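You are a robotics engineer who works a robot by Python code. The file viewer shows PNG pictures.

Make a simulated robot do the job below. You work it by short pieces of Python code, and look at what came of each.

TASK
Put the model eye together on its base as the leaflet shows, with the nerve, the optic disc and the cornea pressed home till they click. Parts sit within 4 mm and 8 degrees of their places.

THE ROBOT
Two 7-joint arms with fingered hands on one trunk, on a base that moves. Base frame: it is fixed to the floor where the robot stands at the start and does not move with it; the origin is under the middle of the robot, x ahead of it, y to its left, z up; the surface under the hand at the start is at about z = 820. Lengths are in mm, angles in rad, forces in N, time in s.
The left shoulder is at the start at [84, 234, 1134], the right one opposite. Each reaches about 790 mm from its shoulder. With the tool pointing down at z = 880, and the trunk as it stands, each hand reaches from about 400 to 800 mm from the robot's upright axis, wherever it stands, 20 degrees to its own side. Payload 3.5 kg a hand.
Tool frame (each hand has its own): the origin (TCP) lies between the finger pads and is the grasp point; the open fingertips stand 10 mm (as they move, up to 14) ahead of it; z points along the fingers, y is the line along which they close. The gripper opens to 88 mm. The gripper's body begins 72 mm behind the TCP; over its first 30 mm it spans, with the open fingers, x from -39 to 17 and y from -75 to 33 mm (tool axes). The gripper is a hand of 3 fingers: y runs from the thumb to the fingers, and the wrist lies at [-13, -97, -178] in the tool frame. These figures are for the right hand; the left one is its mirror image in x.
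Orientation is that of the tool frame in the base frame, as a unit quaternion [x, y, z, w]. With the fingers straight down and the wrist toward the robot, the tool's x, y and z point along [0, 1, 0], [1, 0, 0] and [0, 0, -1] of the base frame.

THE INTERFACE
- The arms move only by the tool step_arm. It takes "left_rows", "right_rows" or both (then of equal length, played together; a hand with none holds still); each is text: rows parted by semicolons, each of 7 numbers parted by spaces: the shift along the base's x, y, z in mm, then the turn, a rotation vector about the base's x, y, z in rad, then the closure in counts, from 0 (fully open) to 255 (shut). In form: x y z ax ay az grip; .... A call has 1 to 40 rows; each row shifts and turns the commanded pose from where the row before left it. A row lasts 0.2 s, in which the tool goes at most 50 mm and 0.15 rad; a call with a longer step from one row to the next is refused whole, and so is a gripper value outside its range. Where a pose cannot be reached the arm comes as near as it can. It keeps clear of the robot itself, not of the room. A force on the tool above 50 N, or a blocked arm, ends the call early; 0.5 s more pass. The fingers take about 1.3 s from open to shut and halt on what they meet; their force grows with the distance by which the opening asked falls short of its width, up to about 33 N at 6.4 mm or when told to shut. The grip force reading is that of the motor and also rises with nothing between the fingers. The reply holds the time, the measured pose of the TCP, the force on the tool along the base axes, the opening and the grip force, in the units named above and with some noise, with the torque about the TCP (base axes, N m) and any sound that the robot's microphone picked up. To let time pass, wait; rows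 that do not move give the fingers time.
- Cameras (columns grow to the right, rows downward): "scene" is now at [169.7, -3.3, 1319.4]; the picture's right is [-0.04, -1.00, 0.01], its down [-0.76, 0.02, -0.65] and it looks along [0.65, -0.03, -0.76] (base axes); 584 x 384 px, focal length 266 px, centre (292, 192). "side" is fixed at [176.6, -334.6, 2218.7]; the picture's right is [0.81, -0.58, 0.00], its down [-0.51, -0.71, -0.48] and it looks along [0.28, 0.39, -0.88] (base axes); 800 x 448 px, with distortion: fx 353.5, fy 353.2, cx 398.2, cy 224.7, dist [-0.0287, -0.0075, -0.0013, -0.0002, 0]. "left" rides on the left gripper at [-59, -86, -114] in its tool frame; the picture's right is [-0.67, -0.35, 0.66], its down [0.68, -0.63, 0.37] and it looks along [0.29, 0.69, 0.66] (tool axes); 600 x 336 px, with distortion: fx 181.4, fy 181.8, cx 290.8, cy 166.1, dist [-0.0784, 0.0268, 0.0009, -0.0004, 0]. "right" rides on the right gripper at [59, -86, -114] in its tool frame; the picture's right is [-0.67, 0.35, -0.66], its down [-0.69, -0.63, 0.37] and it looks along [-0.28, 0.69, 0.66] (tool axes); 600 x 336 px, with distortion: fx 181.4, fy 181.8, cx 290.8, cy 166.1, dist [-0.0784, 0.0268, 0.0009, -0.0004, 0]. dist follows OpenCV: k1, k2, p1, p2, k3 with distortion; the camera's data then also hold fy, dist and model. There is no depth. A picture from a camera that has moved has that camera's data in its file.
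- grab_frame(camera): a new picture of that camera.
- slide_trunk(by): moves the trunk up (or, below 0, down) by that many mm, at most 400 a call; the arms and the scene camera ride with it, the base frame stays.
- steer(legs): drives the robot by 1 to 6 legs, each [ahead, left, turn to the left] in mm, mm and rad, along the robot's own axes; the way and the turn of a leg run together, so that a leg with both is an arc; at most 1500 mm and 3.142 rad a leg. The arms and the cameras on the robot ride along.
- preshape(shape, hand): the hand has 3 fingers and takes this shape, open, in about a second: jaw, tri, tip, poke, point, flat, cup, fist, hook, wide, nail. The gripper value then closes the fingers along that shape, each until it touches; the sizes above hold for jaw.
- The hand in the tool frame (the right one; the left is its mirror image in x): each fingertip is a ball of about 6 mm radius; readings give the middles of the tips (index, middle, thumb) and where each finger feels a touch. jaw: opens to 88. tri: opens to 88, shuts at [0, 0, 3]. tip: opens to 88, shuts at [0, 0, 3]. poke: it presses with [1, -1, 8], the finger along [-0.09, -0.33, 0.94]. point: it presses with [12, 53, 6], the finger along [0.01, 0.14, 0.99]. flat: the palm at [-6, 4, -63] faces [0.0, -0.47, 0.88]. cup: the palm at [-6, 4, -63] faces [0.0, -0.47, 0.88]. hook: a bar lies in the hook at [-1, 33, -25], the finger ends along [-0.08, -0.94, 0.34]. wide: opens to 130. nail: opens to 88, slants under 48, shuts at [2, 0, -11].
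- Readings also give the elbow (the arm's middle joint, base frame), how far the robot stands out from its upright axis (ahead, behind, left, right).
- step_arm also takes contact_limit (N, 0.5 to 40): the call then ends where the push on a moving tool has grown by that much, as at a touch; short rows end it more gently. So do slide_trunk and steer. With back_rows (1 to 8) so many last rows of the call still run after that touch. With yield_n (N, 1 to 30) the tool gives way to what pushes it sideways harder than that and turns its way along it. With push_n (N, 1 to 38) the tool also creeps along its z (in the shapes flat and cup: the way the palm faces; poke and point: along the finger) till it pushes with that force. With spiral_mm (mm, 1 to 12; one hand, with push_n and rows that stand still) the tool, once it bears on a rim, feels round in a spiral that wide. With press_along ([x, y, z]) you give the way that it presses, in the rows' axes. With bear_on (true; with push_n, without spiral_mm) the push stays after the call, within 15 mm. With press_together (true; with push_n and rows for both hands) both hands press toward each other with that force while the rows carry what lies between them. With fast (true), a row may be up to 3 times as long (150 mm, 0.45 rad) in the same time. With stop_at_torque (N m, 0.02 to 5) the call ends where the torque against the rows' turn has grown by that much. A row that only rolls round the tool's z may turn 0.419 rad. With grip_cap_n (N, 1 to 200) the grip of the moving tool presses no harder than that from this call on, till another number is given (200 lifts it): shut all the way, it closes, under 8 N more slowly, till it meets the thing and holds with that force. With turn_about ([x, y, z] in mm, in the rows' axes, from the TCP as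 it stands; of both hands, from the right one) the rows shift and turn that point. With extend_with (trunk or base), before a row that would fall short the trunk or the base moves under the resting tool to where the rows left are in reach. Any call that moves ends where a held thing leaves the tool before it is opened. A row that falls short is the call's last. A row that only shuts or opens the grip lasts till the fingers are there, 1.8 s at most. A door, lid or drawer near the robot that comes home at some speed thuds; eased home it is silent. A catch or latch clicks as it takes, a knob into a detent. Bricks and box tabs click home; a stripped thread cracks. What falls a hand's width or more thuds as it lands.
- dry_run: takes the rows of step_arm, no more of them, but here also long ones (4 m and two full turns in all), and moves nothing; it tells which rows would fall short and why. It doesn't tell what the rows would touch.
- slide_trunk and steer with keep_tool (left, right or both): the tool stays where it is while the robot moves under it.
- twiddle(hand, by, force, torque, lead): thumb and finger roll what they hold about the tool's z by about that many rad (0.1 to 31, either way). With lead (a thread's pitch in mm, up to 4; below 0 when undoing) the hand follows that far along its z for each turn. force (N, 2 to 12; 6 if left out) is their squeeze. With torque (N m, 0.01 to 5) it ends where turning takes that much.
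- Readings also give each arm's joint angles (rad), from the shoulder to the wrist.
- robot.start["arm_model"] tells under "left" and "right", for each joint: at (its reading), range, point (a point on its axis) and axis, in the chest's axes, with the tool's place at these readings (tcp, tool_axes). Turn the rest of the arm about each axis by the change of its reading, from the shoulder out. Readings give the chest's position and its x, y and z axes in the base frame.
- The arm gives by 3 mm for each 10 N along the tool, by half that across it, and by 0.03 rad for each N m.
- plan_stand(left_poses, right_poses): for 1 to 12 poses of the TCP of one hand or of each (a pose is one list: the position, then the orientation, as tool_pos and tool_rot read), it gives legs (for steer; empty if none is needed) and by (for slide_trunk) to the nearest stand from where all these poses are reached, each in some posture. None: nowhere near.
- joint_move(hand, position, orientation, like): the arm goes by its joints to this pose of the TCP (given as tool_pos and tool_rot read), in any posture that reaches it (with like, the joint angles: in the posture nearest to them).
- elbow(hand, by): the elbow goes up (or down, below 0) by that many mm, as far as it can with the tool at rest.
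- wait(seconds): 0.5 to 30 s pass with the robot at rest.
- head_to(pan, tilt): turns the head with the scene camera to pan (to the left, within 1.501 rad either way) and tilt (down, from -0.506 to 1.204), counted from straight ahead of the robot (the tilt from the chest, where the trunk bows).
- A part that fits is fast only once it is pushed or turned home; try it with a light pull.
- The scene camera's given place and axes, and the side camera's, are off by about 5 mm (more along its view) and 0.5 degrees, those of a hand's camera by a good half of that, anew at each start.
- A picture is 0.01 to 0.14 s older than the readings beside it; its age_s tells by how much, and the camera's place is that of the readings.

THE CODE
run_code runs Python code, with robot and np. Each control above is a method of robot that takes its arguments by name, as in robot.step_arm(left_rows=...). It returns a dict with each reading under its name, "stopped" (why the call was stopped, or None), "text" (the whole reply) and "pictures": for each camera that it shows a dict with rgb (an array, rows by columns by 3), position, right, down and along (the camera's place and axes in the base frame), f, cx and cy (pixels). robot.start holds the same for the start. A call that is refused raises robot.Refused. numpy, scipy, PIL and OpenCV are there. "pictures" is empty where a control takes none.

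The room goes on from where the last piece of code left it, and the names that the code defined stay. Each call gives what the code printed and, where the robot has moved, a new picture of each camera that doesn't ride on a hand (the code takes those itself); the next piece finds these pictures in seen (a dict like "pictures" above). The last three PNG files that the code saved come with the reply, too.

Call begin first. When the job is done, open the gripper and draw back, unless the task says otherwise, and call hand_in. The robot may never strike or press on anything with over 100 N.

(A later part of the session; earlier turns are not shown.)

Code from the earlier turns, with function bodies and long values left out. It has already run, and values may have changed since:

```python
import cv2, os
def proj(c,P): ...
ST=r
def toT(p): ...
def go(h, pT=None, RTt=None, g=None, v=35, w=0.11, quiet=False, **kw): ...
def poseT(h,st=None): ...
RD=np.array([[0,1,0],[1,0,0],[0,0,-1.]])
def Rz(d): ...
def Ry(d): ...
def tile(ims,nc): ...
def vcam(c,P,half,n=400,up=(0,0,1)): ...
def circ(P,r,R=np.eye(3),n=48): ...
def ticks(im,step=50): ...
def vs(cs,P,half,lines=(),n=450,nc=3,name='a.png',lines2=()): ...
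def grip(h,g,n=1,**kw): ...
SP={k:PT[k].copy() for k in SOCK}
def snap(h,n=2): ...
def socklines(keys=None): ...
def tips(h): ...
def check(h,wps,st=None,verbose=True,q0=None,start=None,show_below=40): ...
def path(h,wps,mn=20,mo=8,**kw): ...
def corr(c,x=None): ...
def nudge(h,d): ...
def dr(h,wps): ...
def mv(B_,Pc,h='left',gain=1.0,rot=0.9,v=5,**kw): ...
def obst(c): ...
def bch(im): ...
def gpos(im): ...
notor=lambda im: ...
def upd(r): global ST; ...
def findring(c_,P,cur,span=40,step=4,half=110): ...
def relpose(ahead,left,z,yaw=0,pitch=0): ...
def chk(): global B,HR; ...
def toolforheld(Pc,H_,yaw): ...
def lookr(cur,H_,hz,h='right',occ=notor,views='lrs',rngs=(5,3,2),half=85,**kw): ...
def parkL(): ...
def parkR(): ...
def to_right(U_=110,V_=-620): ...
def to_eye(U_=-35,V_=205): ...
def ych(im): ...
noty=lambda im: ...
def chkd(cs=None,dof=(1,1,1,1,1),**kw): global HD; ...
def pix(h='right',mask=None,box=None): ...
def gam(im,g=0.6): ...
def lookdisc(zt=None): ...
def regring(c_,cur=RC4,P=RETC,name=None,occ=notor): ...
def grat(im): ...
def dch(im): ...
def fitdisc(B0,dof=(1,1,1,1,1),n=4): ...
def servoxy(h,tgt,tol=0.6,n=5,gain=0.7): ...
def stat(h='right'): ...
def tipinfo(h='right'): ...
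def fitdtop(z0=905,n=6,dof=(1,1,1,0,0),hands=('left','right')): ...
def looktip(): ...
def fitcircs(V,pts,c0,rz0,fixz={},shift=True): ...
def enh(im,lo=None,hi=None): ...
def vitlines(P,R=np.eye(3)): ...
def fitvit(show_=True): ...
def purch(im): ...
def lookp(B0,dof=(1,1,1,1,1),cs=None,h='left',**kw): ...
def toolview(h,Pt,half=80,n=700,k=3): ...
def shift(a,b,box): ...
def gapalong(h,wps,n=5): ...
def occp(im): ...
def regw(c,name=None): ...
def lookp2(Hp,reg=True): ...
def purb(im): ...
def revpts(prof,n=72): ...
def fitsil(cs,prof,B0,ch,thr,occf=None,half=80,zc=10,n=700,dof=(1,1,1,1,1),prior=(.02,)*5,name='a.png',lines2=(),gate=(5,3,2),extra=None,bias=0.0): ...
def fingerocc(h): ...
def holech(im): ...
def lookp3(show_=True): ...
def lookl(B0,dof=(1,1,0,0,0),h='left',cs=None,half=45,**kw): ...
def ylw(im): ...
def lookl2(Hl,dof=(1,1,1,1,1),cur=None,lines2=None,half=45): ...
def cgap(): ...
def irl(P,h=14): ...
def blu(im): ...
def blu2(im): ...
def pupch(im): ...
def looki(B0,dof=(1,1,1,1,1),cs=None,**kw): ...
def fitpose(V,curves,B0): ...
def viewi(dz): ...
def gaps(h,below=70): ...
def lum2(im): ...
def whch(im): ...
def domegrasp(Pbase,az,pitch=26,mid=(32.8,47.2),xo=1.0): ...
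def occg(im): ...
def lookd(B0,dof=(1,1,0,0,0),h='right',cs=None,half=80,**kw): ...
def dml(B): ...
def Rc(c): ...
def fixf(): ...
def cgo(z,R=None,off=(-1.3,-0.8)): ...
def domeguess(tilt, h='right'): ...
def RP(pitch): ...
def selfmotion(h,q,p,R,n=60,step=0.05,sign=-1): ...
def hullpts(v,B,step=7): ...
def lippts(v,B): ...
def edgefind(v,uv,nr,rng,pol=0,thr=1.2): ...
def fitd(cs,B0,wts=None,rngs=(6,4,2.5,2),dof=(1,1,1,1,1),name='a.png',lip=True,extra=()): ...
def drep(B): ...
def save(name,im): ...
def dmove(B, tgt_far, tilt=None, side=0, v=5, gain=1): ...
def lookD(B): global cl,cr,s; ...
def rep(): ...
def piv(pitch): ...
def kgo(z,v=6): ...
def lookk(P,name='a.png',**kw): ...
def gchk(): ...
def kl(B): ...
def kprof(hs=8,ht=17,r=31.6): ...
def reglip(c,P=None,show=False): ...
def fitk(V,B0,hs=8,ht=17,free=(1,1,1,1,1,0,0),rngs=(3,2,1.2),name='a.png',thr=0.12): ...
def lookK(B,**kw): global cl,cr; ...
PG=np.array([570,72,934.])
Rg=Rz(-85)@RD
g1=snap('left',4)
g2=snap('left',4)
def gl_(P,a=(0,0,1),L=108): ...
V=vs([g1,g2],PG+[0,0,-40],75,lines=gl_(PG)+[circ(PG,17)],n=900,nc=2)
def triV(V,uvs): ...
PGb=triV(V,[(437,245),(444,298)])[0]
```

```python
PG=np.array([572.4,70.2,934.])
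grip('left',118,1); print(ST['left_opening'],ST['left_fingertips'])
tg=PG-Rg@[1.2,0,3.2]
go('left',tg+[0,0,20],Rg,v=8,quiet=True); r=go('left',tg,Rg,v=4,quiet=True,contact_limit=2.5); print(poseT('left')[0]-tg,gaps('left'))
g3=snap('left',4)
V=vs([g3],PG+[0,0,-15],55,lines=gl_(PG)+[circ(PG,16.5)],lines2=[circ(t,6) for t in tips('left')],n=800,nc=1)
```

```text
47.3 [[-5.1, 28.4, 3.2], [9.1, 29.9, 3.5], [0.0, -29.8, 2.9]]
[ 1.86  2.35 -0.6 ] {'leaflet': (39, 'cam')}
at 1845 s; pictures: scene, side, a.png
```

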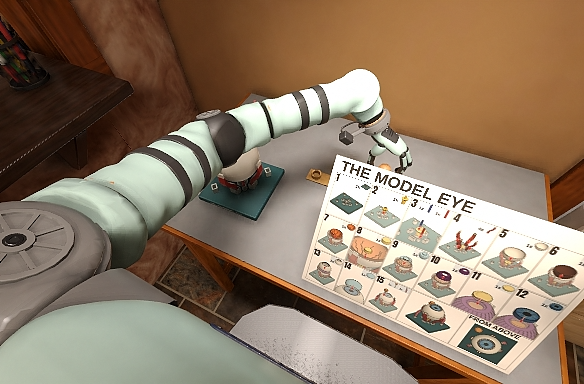

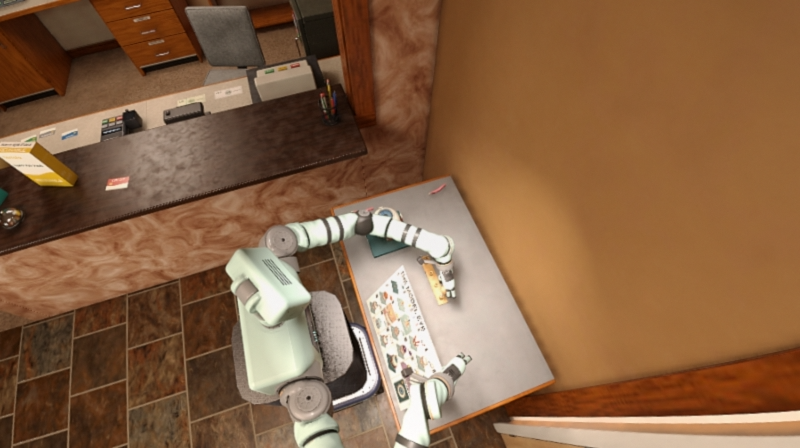

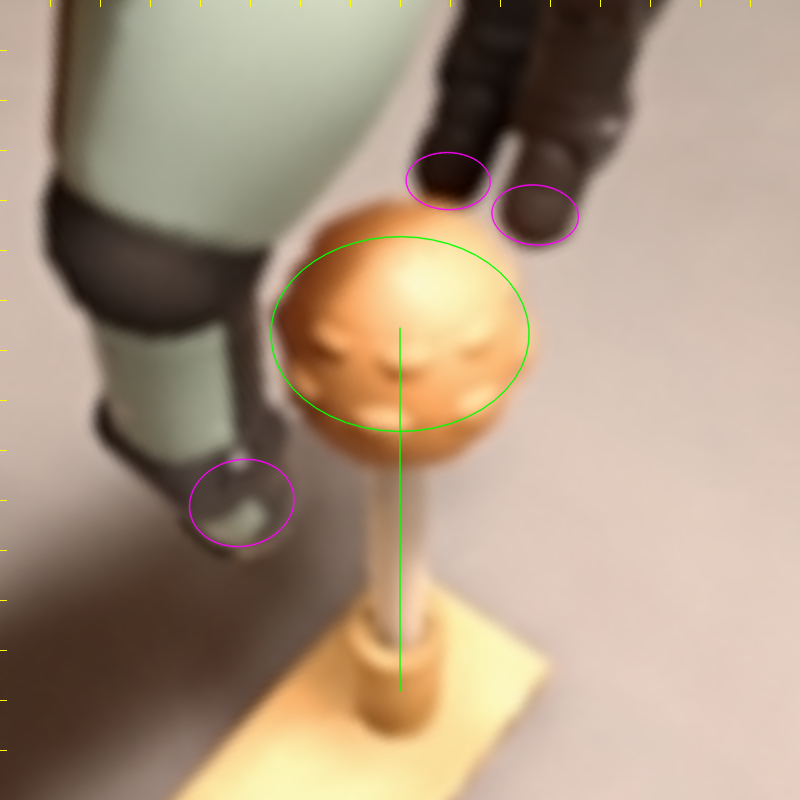

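```python
nudge('left',[-1.9,-2.2,0.2]); print(poseT('left')[0]-tg)
grip('left',230,3,grip_cap_n=6); stat('left'); print(ST['left_finger_force'],ST['left_fingertips'])
Ptg=np.array([0,0,45.]); tg0=toolview('left',Ptg,70)
for i in range(9):
    r=nudge('left',[0,0,2.5 if i<3 else 5]); F=toT(ST['left_mean force']); print(poseT('left')[0]-tg,F,ST.get('left_touch'))
    if np.linalg.norm(F)>3 or r['stopped']: break
tg1=toolview('left',Ptg,70)
save('a.png',tile([ticks(tg0['rgb'].copy()),ticks(tg1['rgb'].copy())],2))
```

```text
[ 0.3 -0.5  2.1]
[ 115.78 -347.51  939.6 ] F [-0.04  0.08  0.9 ] [[-4.7, 14.1, 5.0], [7.9, 13.9, 4.9], [1.5, -16.1, 3.2]] 22.4
6.6 [[-4.9, 16.8, 3.7], [8.8, 17.6, 3.0], [-0.7, -19.8, 3.4]]
[ 1.04 -0.91  3.6 ] [-0.33  0.1  -0.35] [[-3.6, 14.6, 4.6], [8.0, 13.7, 5.1], [1.9, -16.2, 5.0]]
[ 1.13 -0.15  6.1 ] [ 0.03  0.09 -0.47] [[-4.6, 14.0, 4.3], [8.7, 13.6, 4.6], [2.0, -16.0, 3.8]]
[ 0.4  -0.48  7.6 ] [ 0.17 -0.09 -0.45] [[-4.2, 13.9, 4.9], [8.2, 13.6, 5.7], [1.2, -16.4, 3.8]]
[ 0.41 -0.89 12.9 ] [ 0.1  -0.25  0.  ] [[-3.7, 14.3, 5.0], [8.2, 14.3, 5.3], [1.0, -16.1, 4.9]]
[ 1.46 -0.89 18.5 ] [ 0.06 -0.08 -0.4 ] [[-4.0, 14.4, 5.8], [8.2, 13.6, 4.8], [1.0, -15.9, 3.6]]
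[ 0.13  0.07 20.9 ] [ 0.05 -0.23  0.17] [[-4.0, 12.9, 5.5], [7.9, 13.9, 4.9], [0.6, -16.7, 4.5]]
[-0.08 -0.62 28.  ] [-0.04  0.19  0.13] [[-4.7, 13.4, 5.4], [9.1, 14.5, 4.9], [0.9, -15.6, 4.4]]
[-0.63 -0.88 32.6 ] [ 0.18  0.44 -0.39] [[-3.3, 14.2, 4.5], [8.0, 14.0, 5.2], [0.3, -16.5, 4.1]]
[ 0.69 -0.08 37.1 ] [-0.08 -0.   -0.41] [[-3.8, 14.0, 4.9], [8.4, 13.9, 5.1], [1.0, -15.8, 4.8]]
at 1855 s; pictures: scene, side, a.png
```

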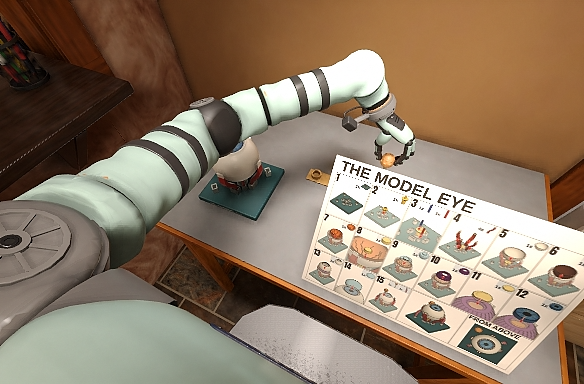

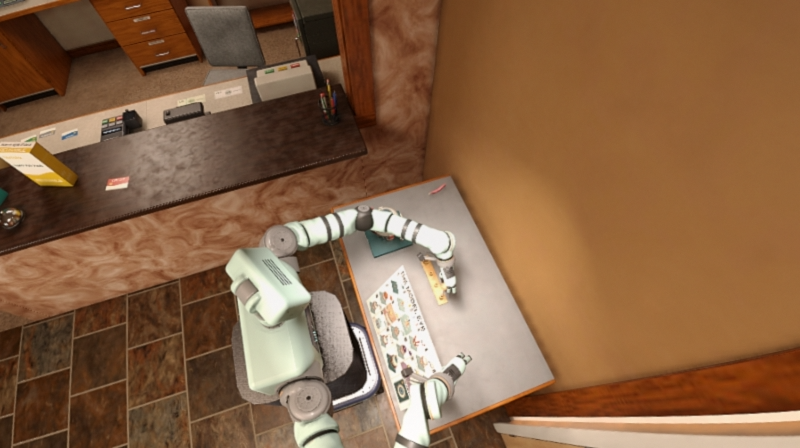

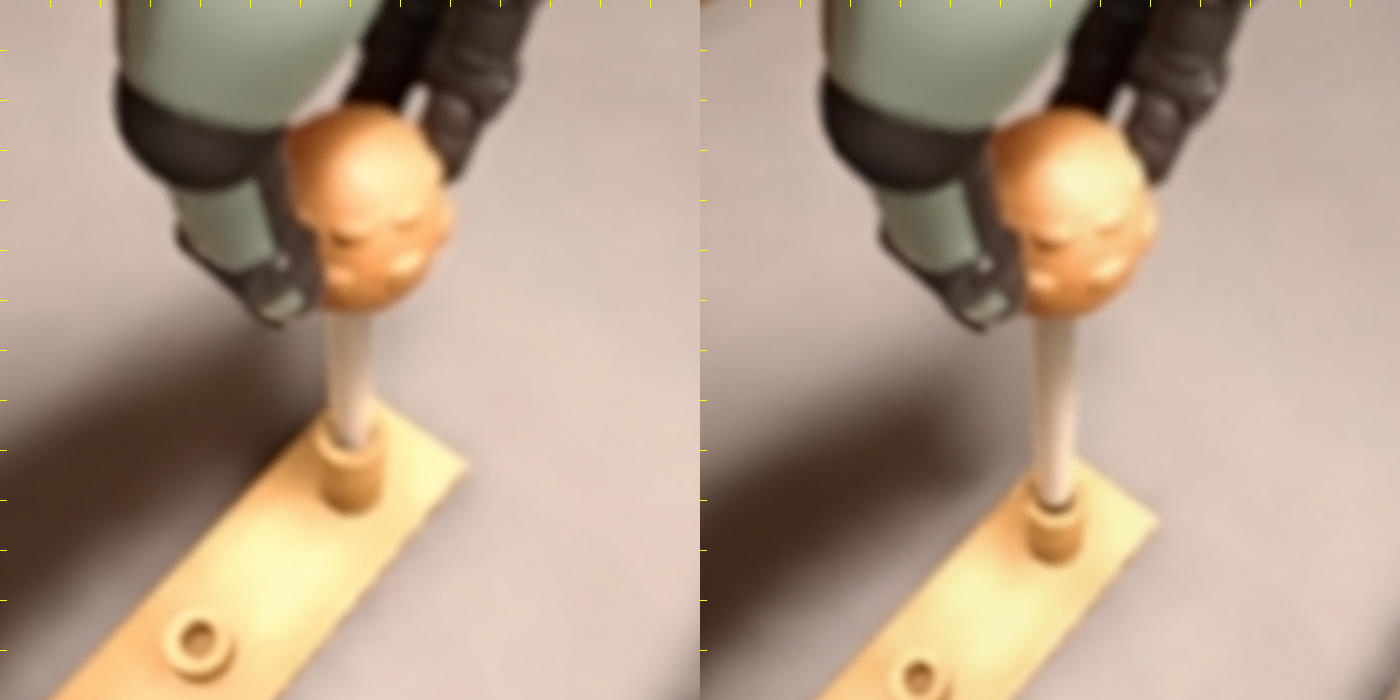

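```python
for i in range(12):
    z=(poseT('left')[0]-tg)[2]
    if z<2.8: break
    r=nudge('left',[0,0,-min(2.5 if i<5 else 5,z-2)]); F=toT(ST['left_mean force']); print(poseT('left')[0]-tg,F,ST.get('left_touch'))
    if np.linalg.norm(F)>2 or r['stopped']: break
tg1=toolview('left',Ptg,70)
save('a.png',tile([ticks(tg0['rgb'].copy()),ticks(tg1['rgb'].copy())],2))
```

```text
[ 0.16 -0.75 34.7 ] [ 0.2   0.18 -0.41] [[-4.6, 13.5, 4.8], [8.5, 13.7, 5.1], [0.3, -16.3, 4.2]]
[ 1.04  0.86 32.1 ] [ 0.01 -0.1  -0.36] [[-4.6, 14.4, 5.4], [8.3, 14.5, 5.2], [0.7, -15.4, 4.2]]
[ 0.23  0.1  30.7 ] [-0.03 -0.25  0.04] [[-4.0, 14.5, 5.0], [7.6, 13.7, 4.9], [1.1, -16.0, 3.8]]
[ 0.69 -0.08 28.8 ] [-0.13 -0.19 -0.01] [[-4.3, 14.2, 5.2], [8.1, 13.9, 4.8], [1.0, -15.8, 4.1]]
[ 0.02 -0.27 24.1 ] [ 0.3  -0.48 -0.7 ] [[-4.5, 13.9, 5.0], [8.7, 14.1, 5.0], [1.1, -16.2, 4.5]]
[-0.24  1.32 19.6 ] [-0.13 -0.29 -0.29] [[-4.4, 14.0, 4.9], [7.4, 14.0, 5.8], [1.1, -15.7, 4.0]]
[ 1.2  -0.03 14.5 ] [-0.01 -0.01  0.24] [[-4.0, 13.7, 5.8], [7.5, 12.9, 5.2], [0.9, -15.9, 4.4]]
[ 1.16 -1.29 10.6 ] [ 0.54 -0.16 -0.29] [[-3.8, 14.4, 5.0], [6.0, 14.8, 4.5], [1.8, -16.6, 3.6]]
[-0.01 -1.22  6.9 ] [-0.54 -0.29 -0.6 ] [[-3.9, 14.2, 5.0], [7.0, 14.7, 5.5], [2.0, -16.2, 3.8]]
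[-0.96 -0.46  1.3 ] [ 0.08 -0.07  2.58] [[-4.1, 14.9, 4.9], [6.8, 14.2, 5.3], [0.9, -15.8, 3.3]]
at 1862 s; pictures: scene, side, a.png
```

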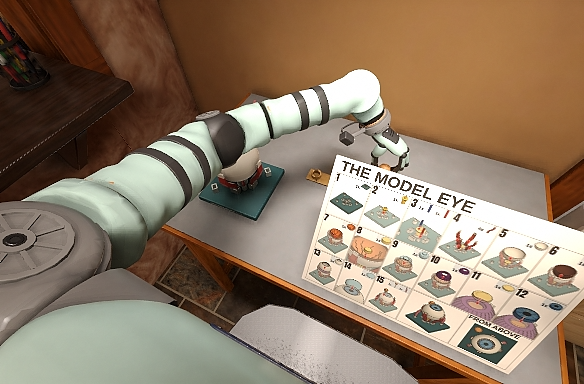

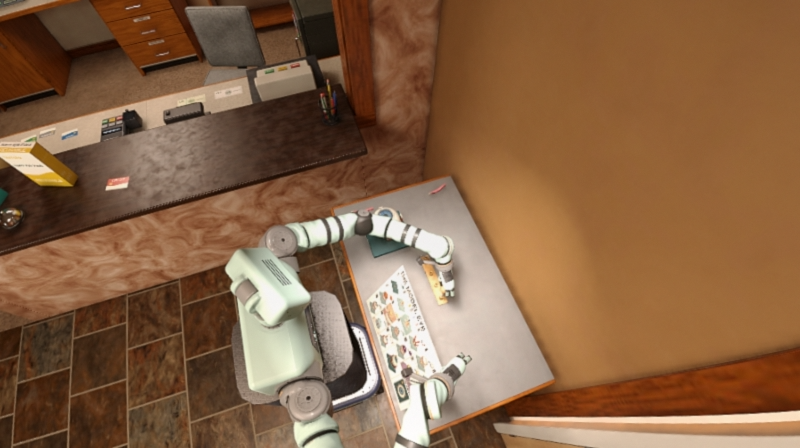

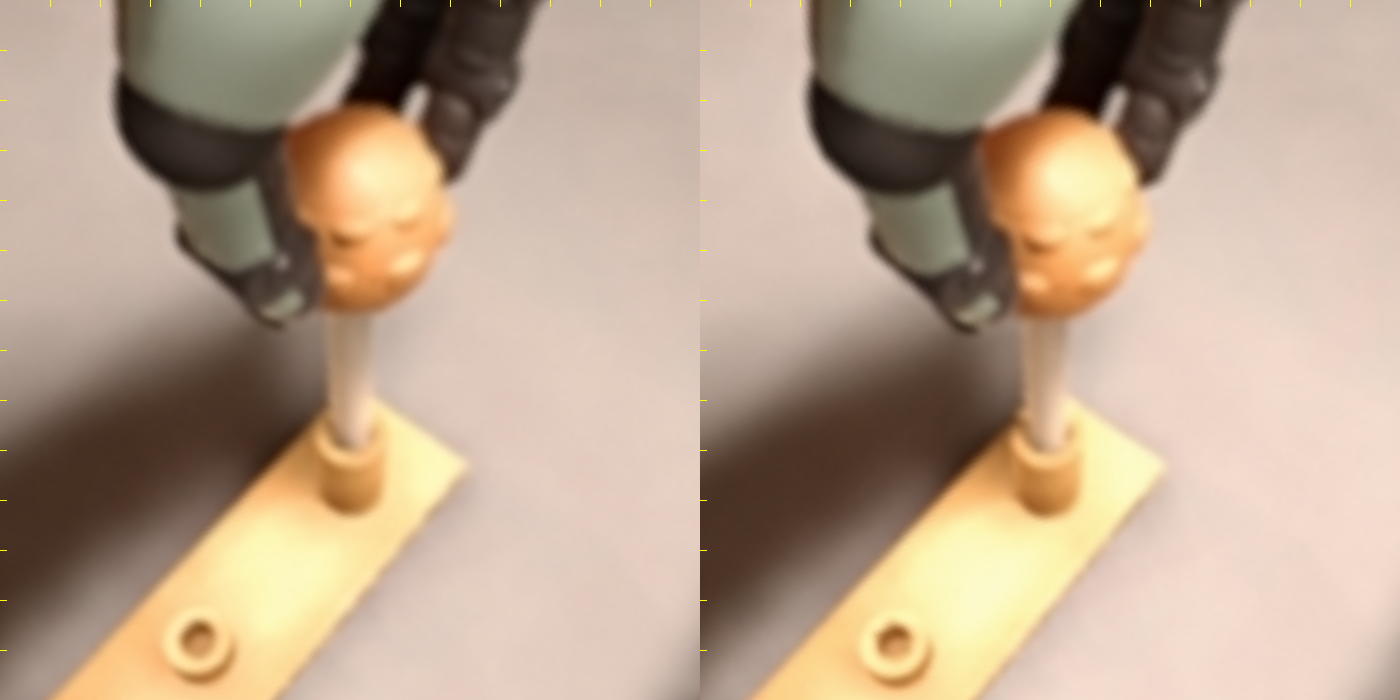

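```python
nudge('left',[0.7,0,1.0])
grip('left',135,2); print(ST['left_opening'])
nudge('left',[0,0,-2]); nudge('left',[0,0,-2]); print(poseT('left')[0]-tg)
grip('left',230,3,grip_cap_n=6); stat('left'); print(poseT('left')[0]-tg,ST['left_finger_force'],ST['left_fingertips'])
zg0=poseT('left')[0][2]
tg0=toolview('left',Ptg,70)
for i in range(10):
    r=nudge('left',[0,0,3 if i<2 else 6]); F=toT(ST['left_mean force'])
    if np.linalg.norm(F)>3 or r['stopped']: break
print(poseT('left')[0]-tg,F,ST.get('left_touch'))
tg1=toolview('left',Ptg,70)
save('a.png',tile([ticks(tg0['rgb'].copy()),ticks(tg1['rgb'].copy())],2))
Rh=Rz(-43.4)@RD; Tg=np.r_[SP['gl'][:2],945.5]
wg=[(np.array([600,130,1030.]),Rg),(np.array([620,300,1080.]),Rz(-60)@RD),(np.array([590,470,1080.]),Rh),(Tg+[25,25,75],Rh),(Tg+[0,0,35],Rh),(Tg,Rh)]
check('left',wg,show_below=70); dr('left',wg)
```

```text
40.7
[ 1.06 -0.59 -3.2 ]
[ 116.55 -348.32  934.  ] F [0.08 0.24 0.6 ] [[-3.9, 13.8, 3.3], [7.1, 14.2, 2.0], [1.5, -15.1, 1.9]] 22.5
[ 1.02 -0.82 -3.2 ] 6.3 [[-5.5, 18.3, 3.7], [9.7, 16.6, 2.4], [0.2, -19.2, 3.4]]
[ 0.54 -0.96 51.4 ] [-0.54  0.12 -0.02] [[-4.1, 14.2, 2.7], [7.4, 12.9, 3.0], [0.9, -15.7, 2.5]]
[ 600.  130. 1030.] ik 0.000 {'leaflet': (59, 'cam')} elb [ 355.  372. 1180.] q [ 1.28  0.6  -0.86  1.06  2.16 -1.54 -0.44]
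[ 620.  300. 1080.] ik 0.002 {} elb [ 309.  472. 1209.] q [ 1.2   0.97 -0.79  1.18  2.17 -1.5  -0.24]
[ 590.  470. 1080.] ik 0.002 {} elb [ 242.  538. 1220.] q [ 1.02  1.26 -0.69  1.15  2.25 -1.46 -0.3 ]
[ 540.  506. 1020.] ik 0.002 {'eye': (50, 'finger')} elb [ 190.  566. 1204.] q [ 0.73  1.37 -0.61  1.29  2.29 -1.3  -0.46]
[515. 481. 980.] ik 0.000 {'mN': (34, 'finger'), 'mW': (38, 'finger'), 'eye': (15, 'finger')} elb [ 167.  574. 1196.] q [ 0.59  1.4  -0.6   1.46  2.2  -1.11 -0.46]
[515. 481. 946.] ik 0.002 {'counter': (69, 'wrist'), 'mN': (22, 'finger'), 'mW': (27, 'finger'), 'eye': (7, 'palm')} elb [ 169.  571. 1177.] q [ 0.56  1.35 -0.62  1.42  2.16 -1.06 -0.51]
every row is in reach
at 1874 s; pictures: scene, side, a.png
```

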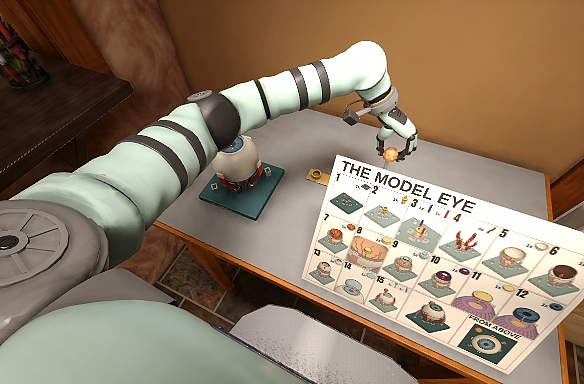

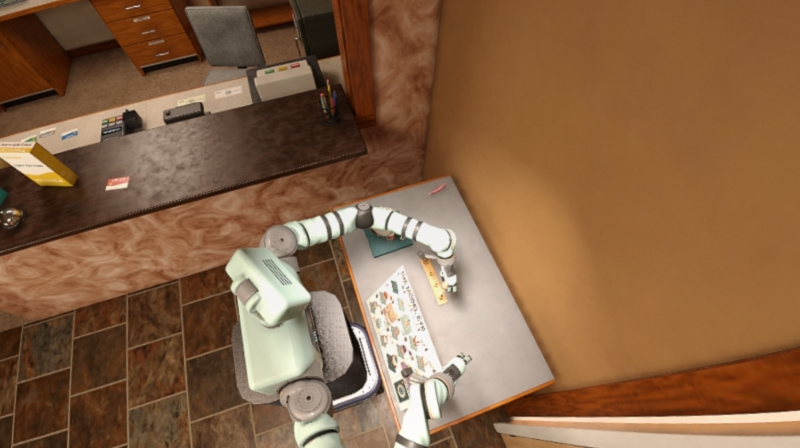

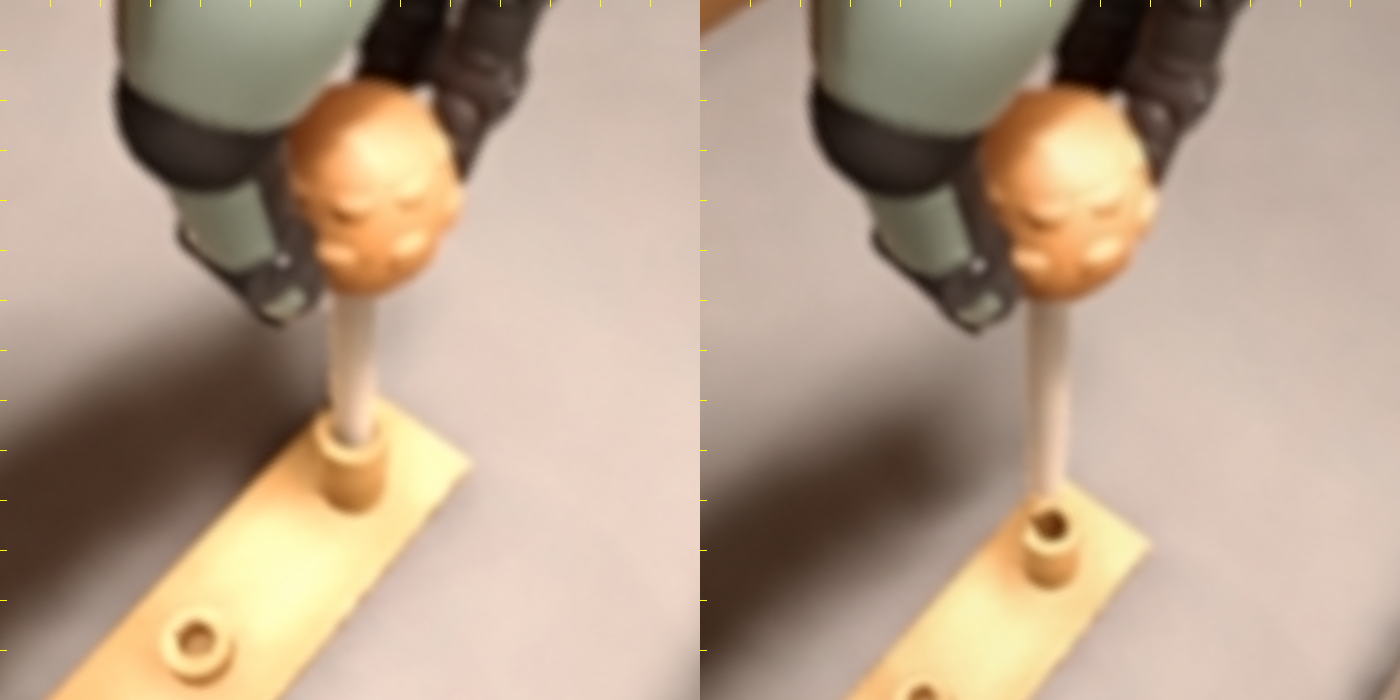

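```python
for w_ in wg[:4]:
    r=go('left',*w_,v=18,w=0.06,quiet=True); print(poseT('left')[0],gaps('left',60),ST.get('left_touch')); assert not r['stopped']
r=go('left',np.r_[SP['gl'][:2],988]-Rh@[1,0,0],Rh,v=8,quiet=True,contact_limit=2.5); print(poseT('left')[0],gaps('left',60))
cl=snap('left',5); T_=poseT('left'); tipG=T_[0]+T_[1]@[1,0,108.5]
V=vs([cl],SP['gl']+[0,0,12],30,lines=[circ(tipG,3.8)],lines2=socklines(['gl']),n=800,nc=1)
save('b.png',cv2.resize(cl['rgb'],None,fx=2,fy=2))
```

```text
[ 601.08  131.67 1030.1 ] {} [[-4.0, 14.2, 2.5], [7.6, 12.9, 3.7], [1.0, -14.8, 2.2]]
[ 619.27  299.01 1079.5 ] {} [[-3.2, 14.1, 2.5], [7.2, 13.2, 3.6], [1.5, -14.6, 2.1]]
[ 590.12  467.85 1080.5 ] {} [[-3.6, 14.0, 2.7], [7.3, 12.9, 2.5], [0.7, -15.5, 1.3]]
[ 541.55  506.41 1020.2 ] {'eye': (51, 'finger')} [[-3.8, 14.1, 2.8], [7.4, 13.5, 3.2], [1.3, -14.6, 1.9]]
[514.47 480.5  989.2 ] {'mN': (39, 'finger'), 'mW': (39, 'finger'), 'eye': (11, 'finger')}
at 1886 s; pictures: scene, side, a.png, b.png
```

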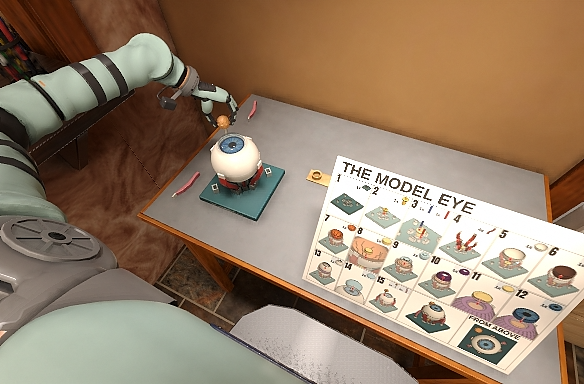

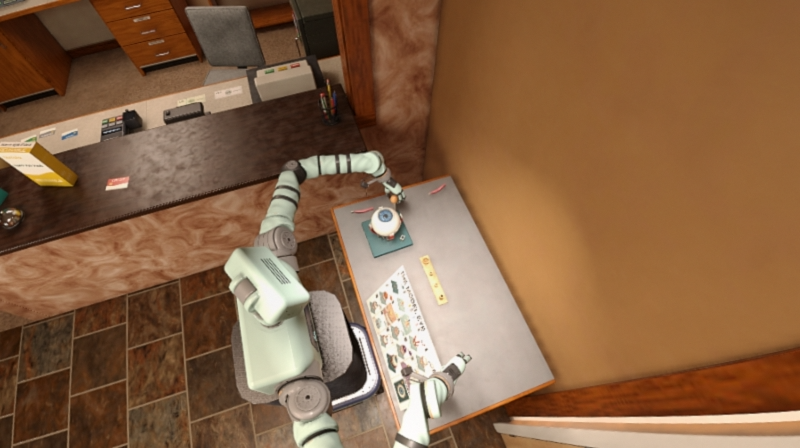

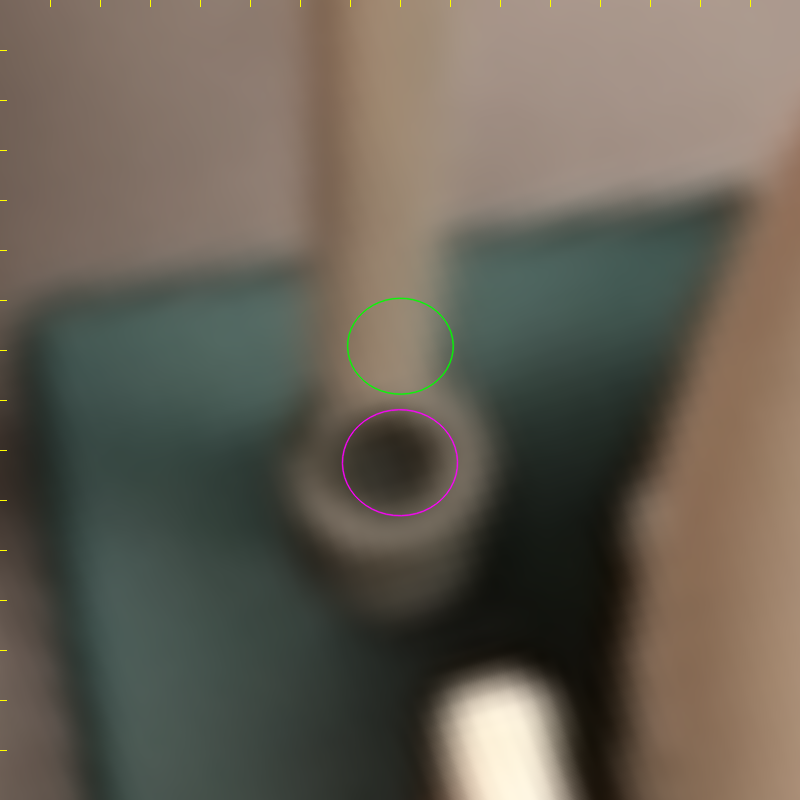

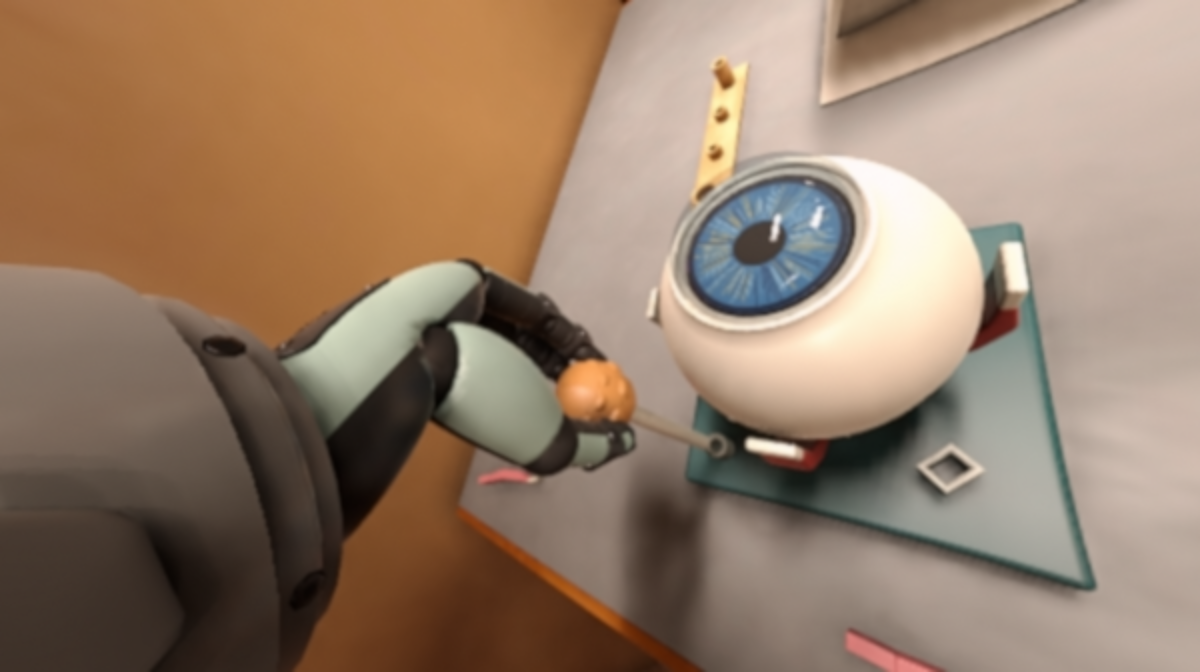

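```python
go('left',np.r_[SP['gl'][:2],976]+[0,14,0]-Rh@[1,0,0],Rh,v=6,quiet=True,contact_limit=2.5)
cl=snap('left',6); T_=poseT('left'); tipG=T_[0]+T_[1]@[1,0,108.5]; print(T_[0],tipG)
V=vs([cl],SP['gl']+[0,6,8],25,lines=[circ(tipG,4)],lines2=socklines(['gl'])+[circ(SP['gl'],7.5)],n=900,nc=1)
print(proj(V[0],tipG),proj(V[0],SP['gl']))
```

```text
[513.81 495.84 975.3 ] [514.86 496.8  866.8 ]
[277.29 486.19] [551.54 487.69]
at 1887 s; pictures: scene, side, a.png
```

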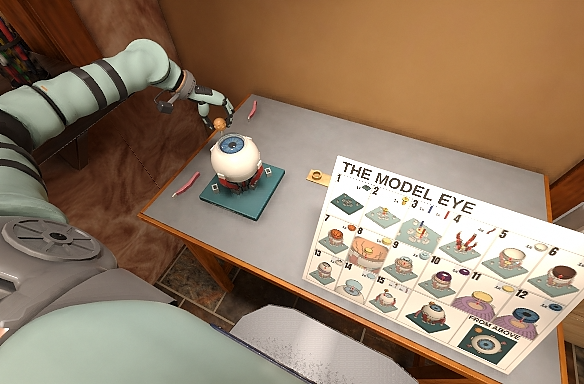

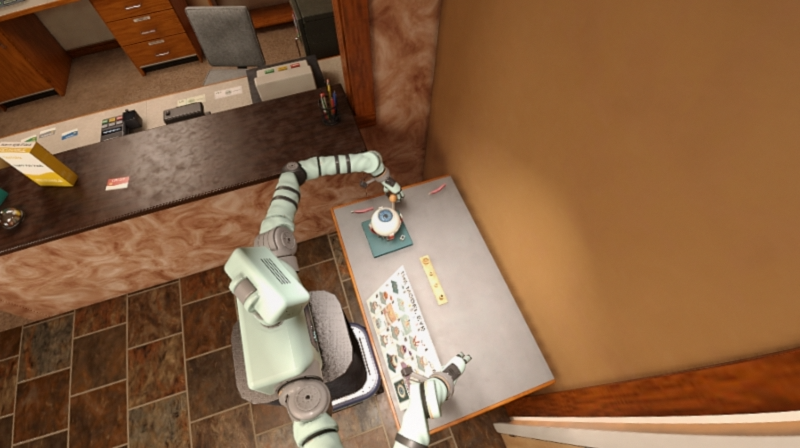

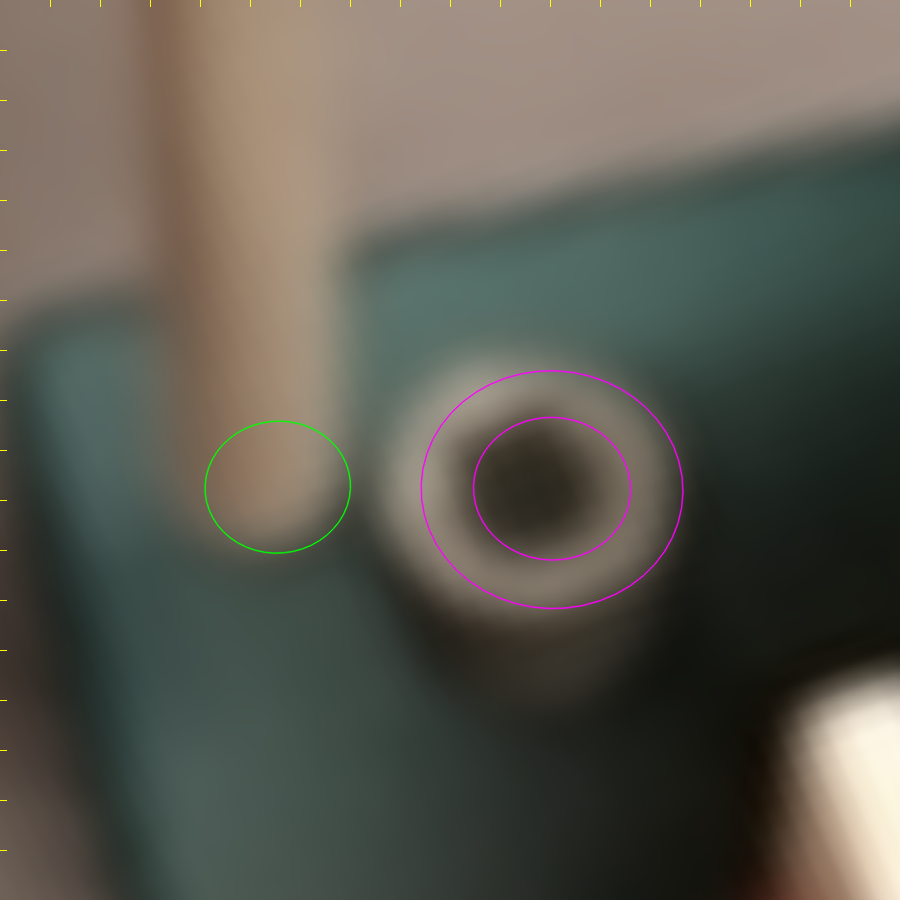

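```python
def gtip(): T_=poseT('left'); return T_[0]+T_[1]@[1,0,108.5]
d=SP['gl']-gtip(); nudge('left',[d[0],d[1]+0.3,-2]); print(gtip()-SP['gl'])
def glook(nm='a.png'):
    global cl,V
    cl=snap('left',5); V=vs([cl],SP['gl']+[0,0,4],22,lines=[circ(gtip(),4)],lines2=socklines(['gl'])+[circ(SP['gl'],7.5)],n=800,nc=1,name=nm)
glook()
```

```text
[ 1.72 -0.26  7.11]
at 1888 s; pictures: scene, side, a.png
```

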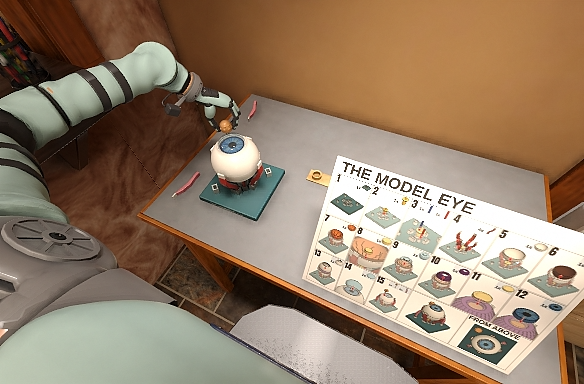

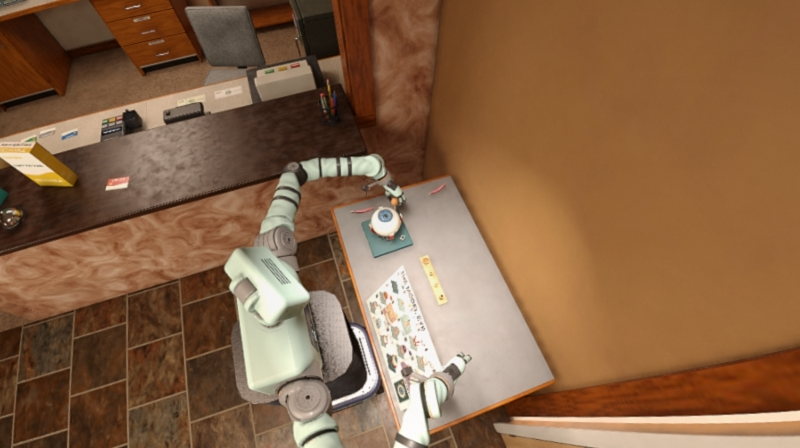

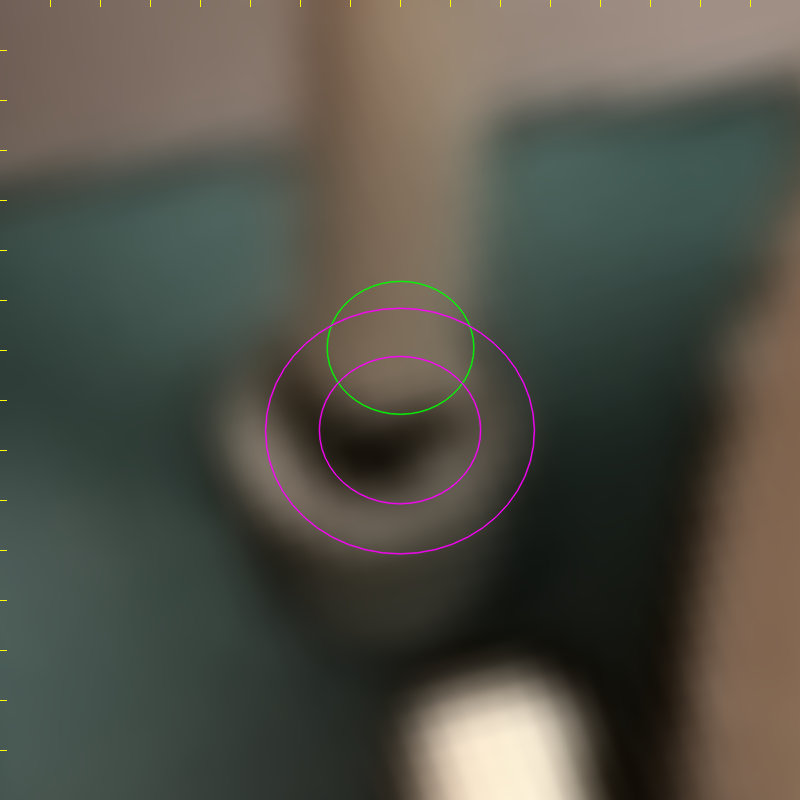

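```python
nudge('left',[-1.2,1.2,-2]); print(gtip()-SP['gl']); glook('b.png')
for i in range(14):
    r=nudge('left',[0,0,-1.5 if i<6 else -2.5]); F=toT(ST['left_mean force']); print(gtip()-SP['gl'],F)
    if np.linalg.norm(F)>1.8 or r['stopped']: break
glook()
```

```text
[-0.5  -0.5   6.81]
[-0.53  1.37  4.11] [-0.07 -0.07 -0.01]
[0.17 0.43 3.41] [-0.    0.23  0.25]
[-0.47  0.45  0.41] [0.05 0.56 0.  ]
[ 0.31 -0.05 -0.89] [ 0.2  -0.01 -0.83]
[-1.24 -0.09 -0.69] [ 0.2   0.16 -0.55]
[ 0.55  0.54 -2.89] [ 0.45  0.09 -0.12]
[-0.02  1.04 -4.2 ] [0.03 0.29 3.71]
at 1894 s; pictures: scene, side, b.png, a.png
```

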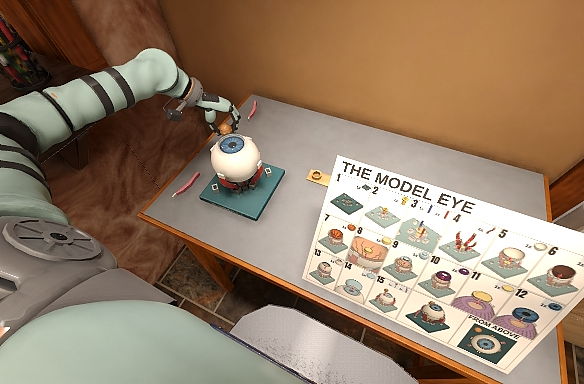

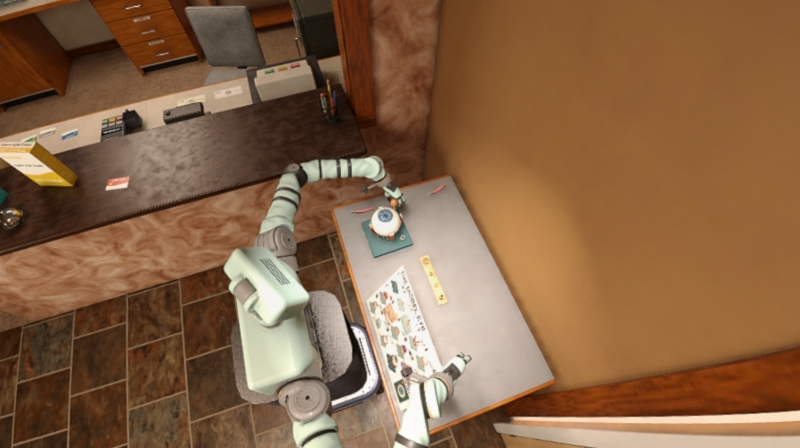

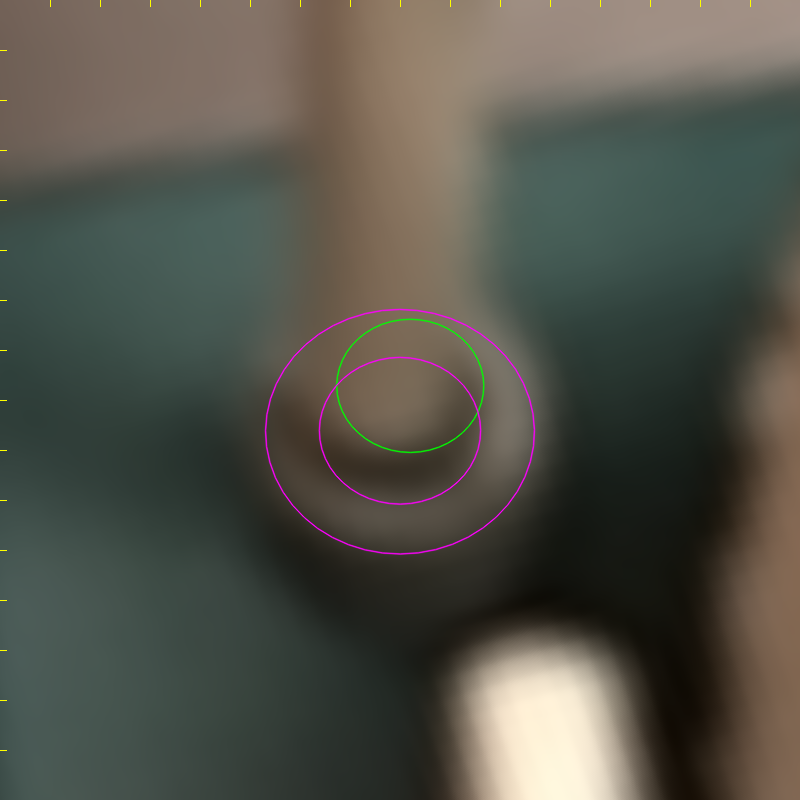

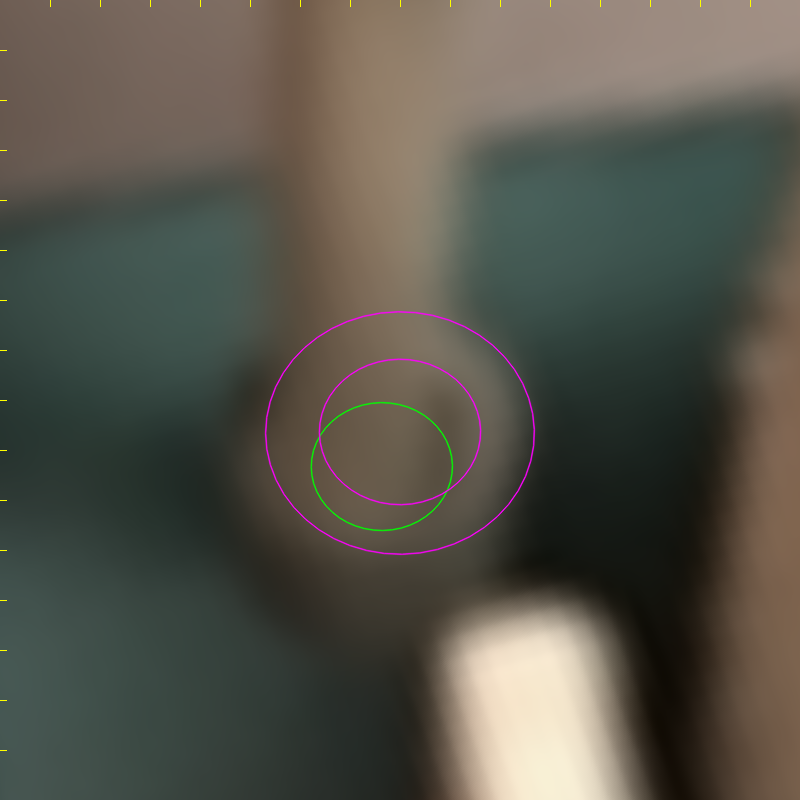

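```python
r=nudge('left',[0,-0.3,1.2]); print(gtip()-SP['gl'],toT(ST['left_mean force']))
r=nudge('left',[0.2,-1.0,0]); print(gtip()-SP['gl'],toT(ST['left_mean force'])); glook('b.png')
for i in range(12):
    r=nudge('left',[0,0,-1.0 if i<3 else -2]); F=toT(ST['left_mean force']); print(gtip()-SP['gl'],F)
    if np.linalg.norm(F)>2 or r['stopped']: break
glook()
```

```text
[-2.1 -1.3 -3.9] [0.34 0.17 1.94]
[-2.22 -1.24 -3.9 ] [ 0.37 -0.2   2.31]
[-0.09 -1.76 -5.  ] [-0.05 -0.06  3.54]
at 1896 s; pictures: scene, side, b.png, a.png
```

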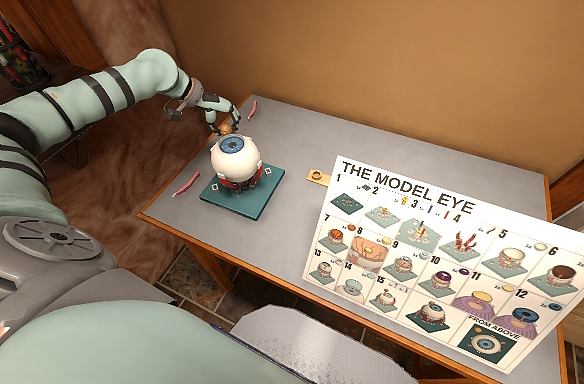

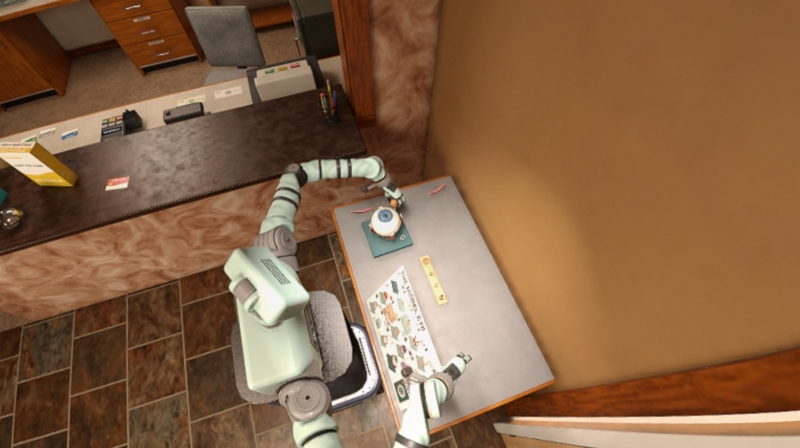

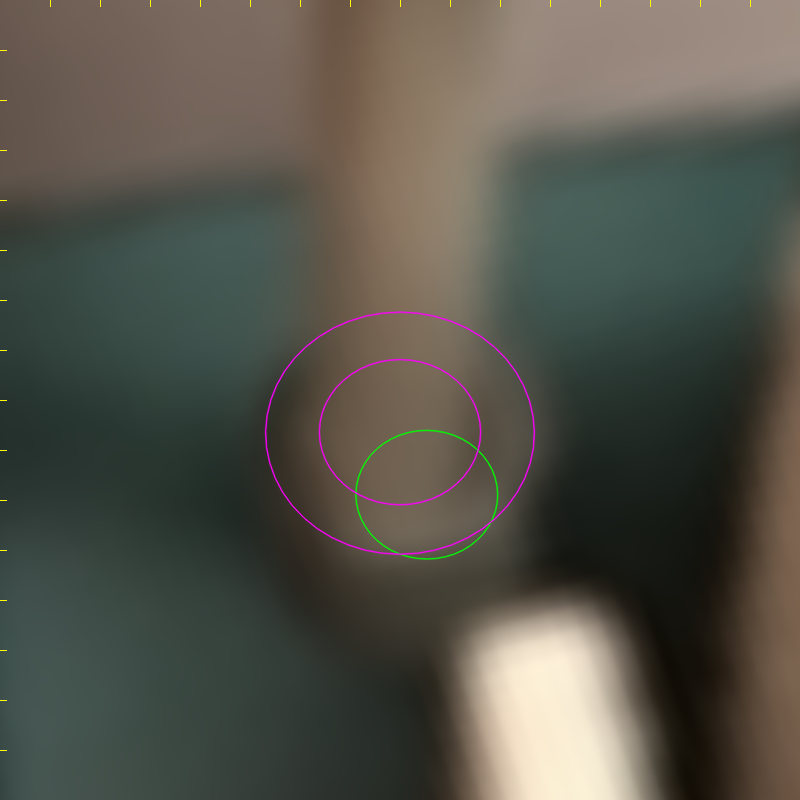

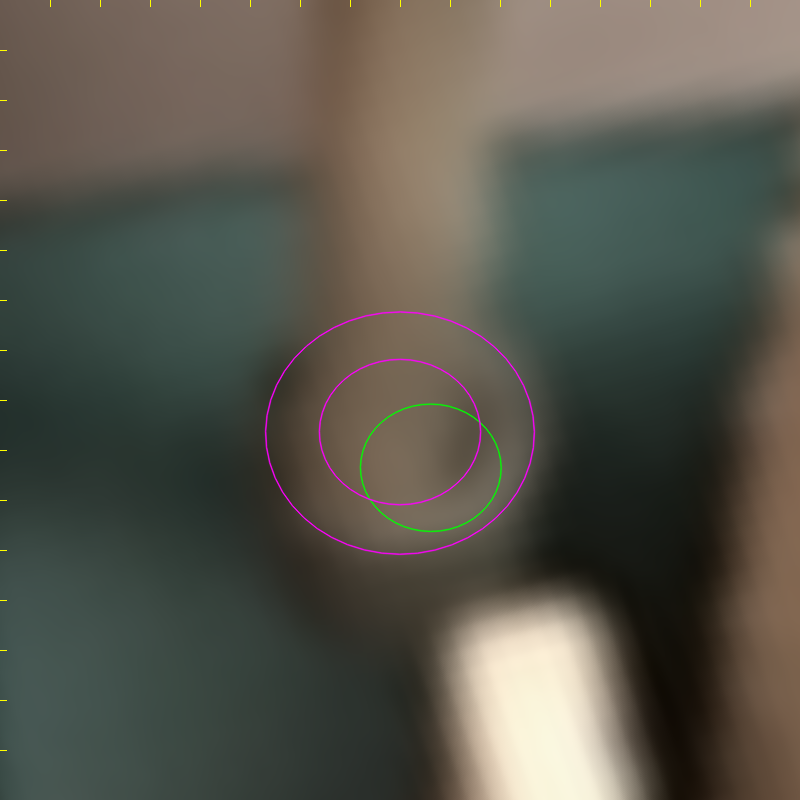

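```python
r=nudge('left',[0,0,4.5]); print(gtip()-SP['gl'],toT(ST['left_mean force']))
def glook2(nm='a.png'):
    global cl,V
    cl=snap('left',8); v=vcam(corr(cl),SP['gl']+[0,0,2],18,800); im=v['rgb'].astype(np.float32)
    im=im+1.2*(im-cv2.GaussianBlur(im,(0,0),25)); im=np.clip((im-15)*1.7,0,255).astype(np.uint8); V=[v]
    save(nm,ticks(im)); print('pred tip px',proj(v,gtip()),'socket px',proj(v,SP['gl']))
glook2()
```

```text
[-0.38 -0.07 -2.6 ] [-0.03  0.1   0.  ]
pred tip px [402.13 449.96] socket px [399.5 418.5]
at 1897 s; pictures: scene, side, a.png
```

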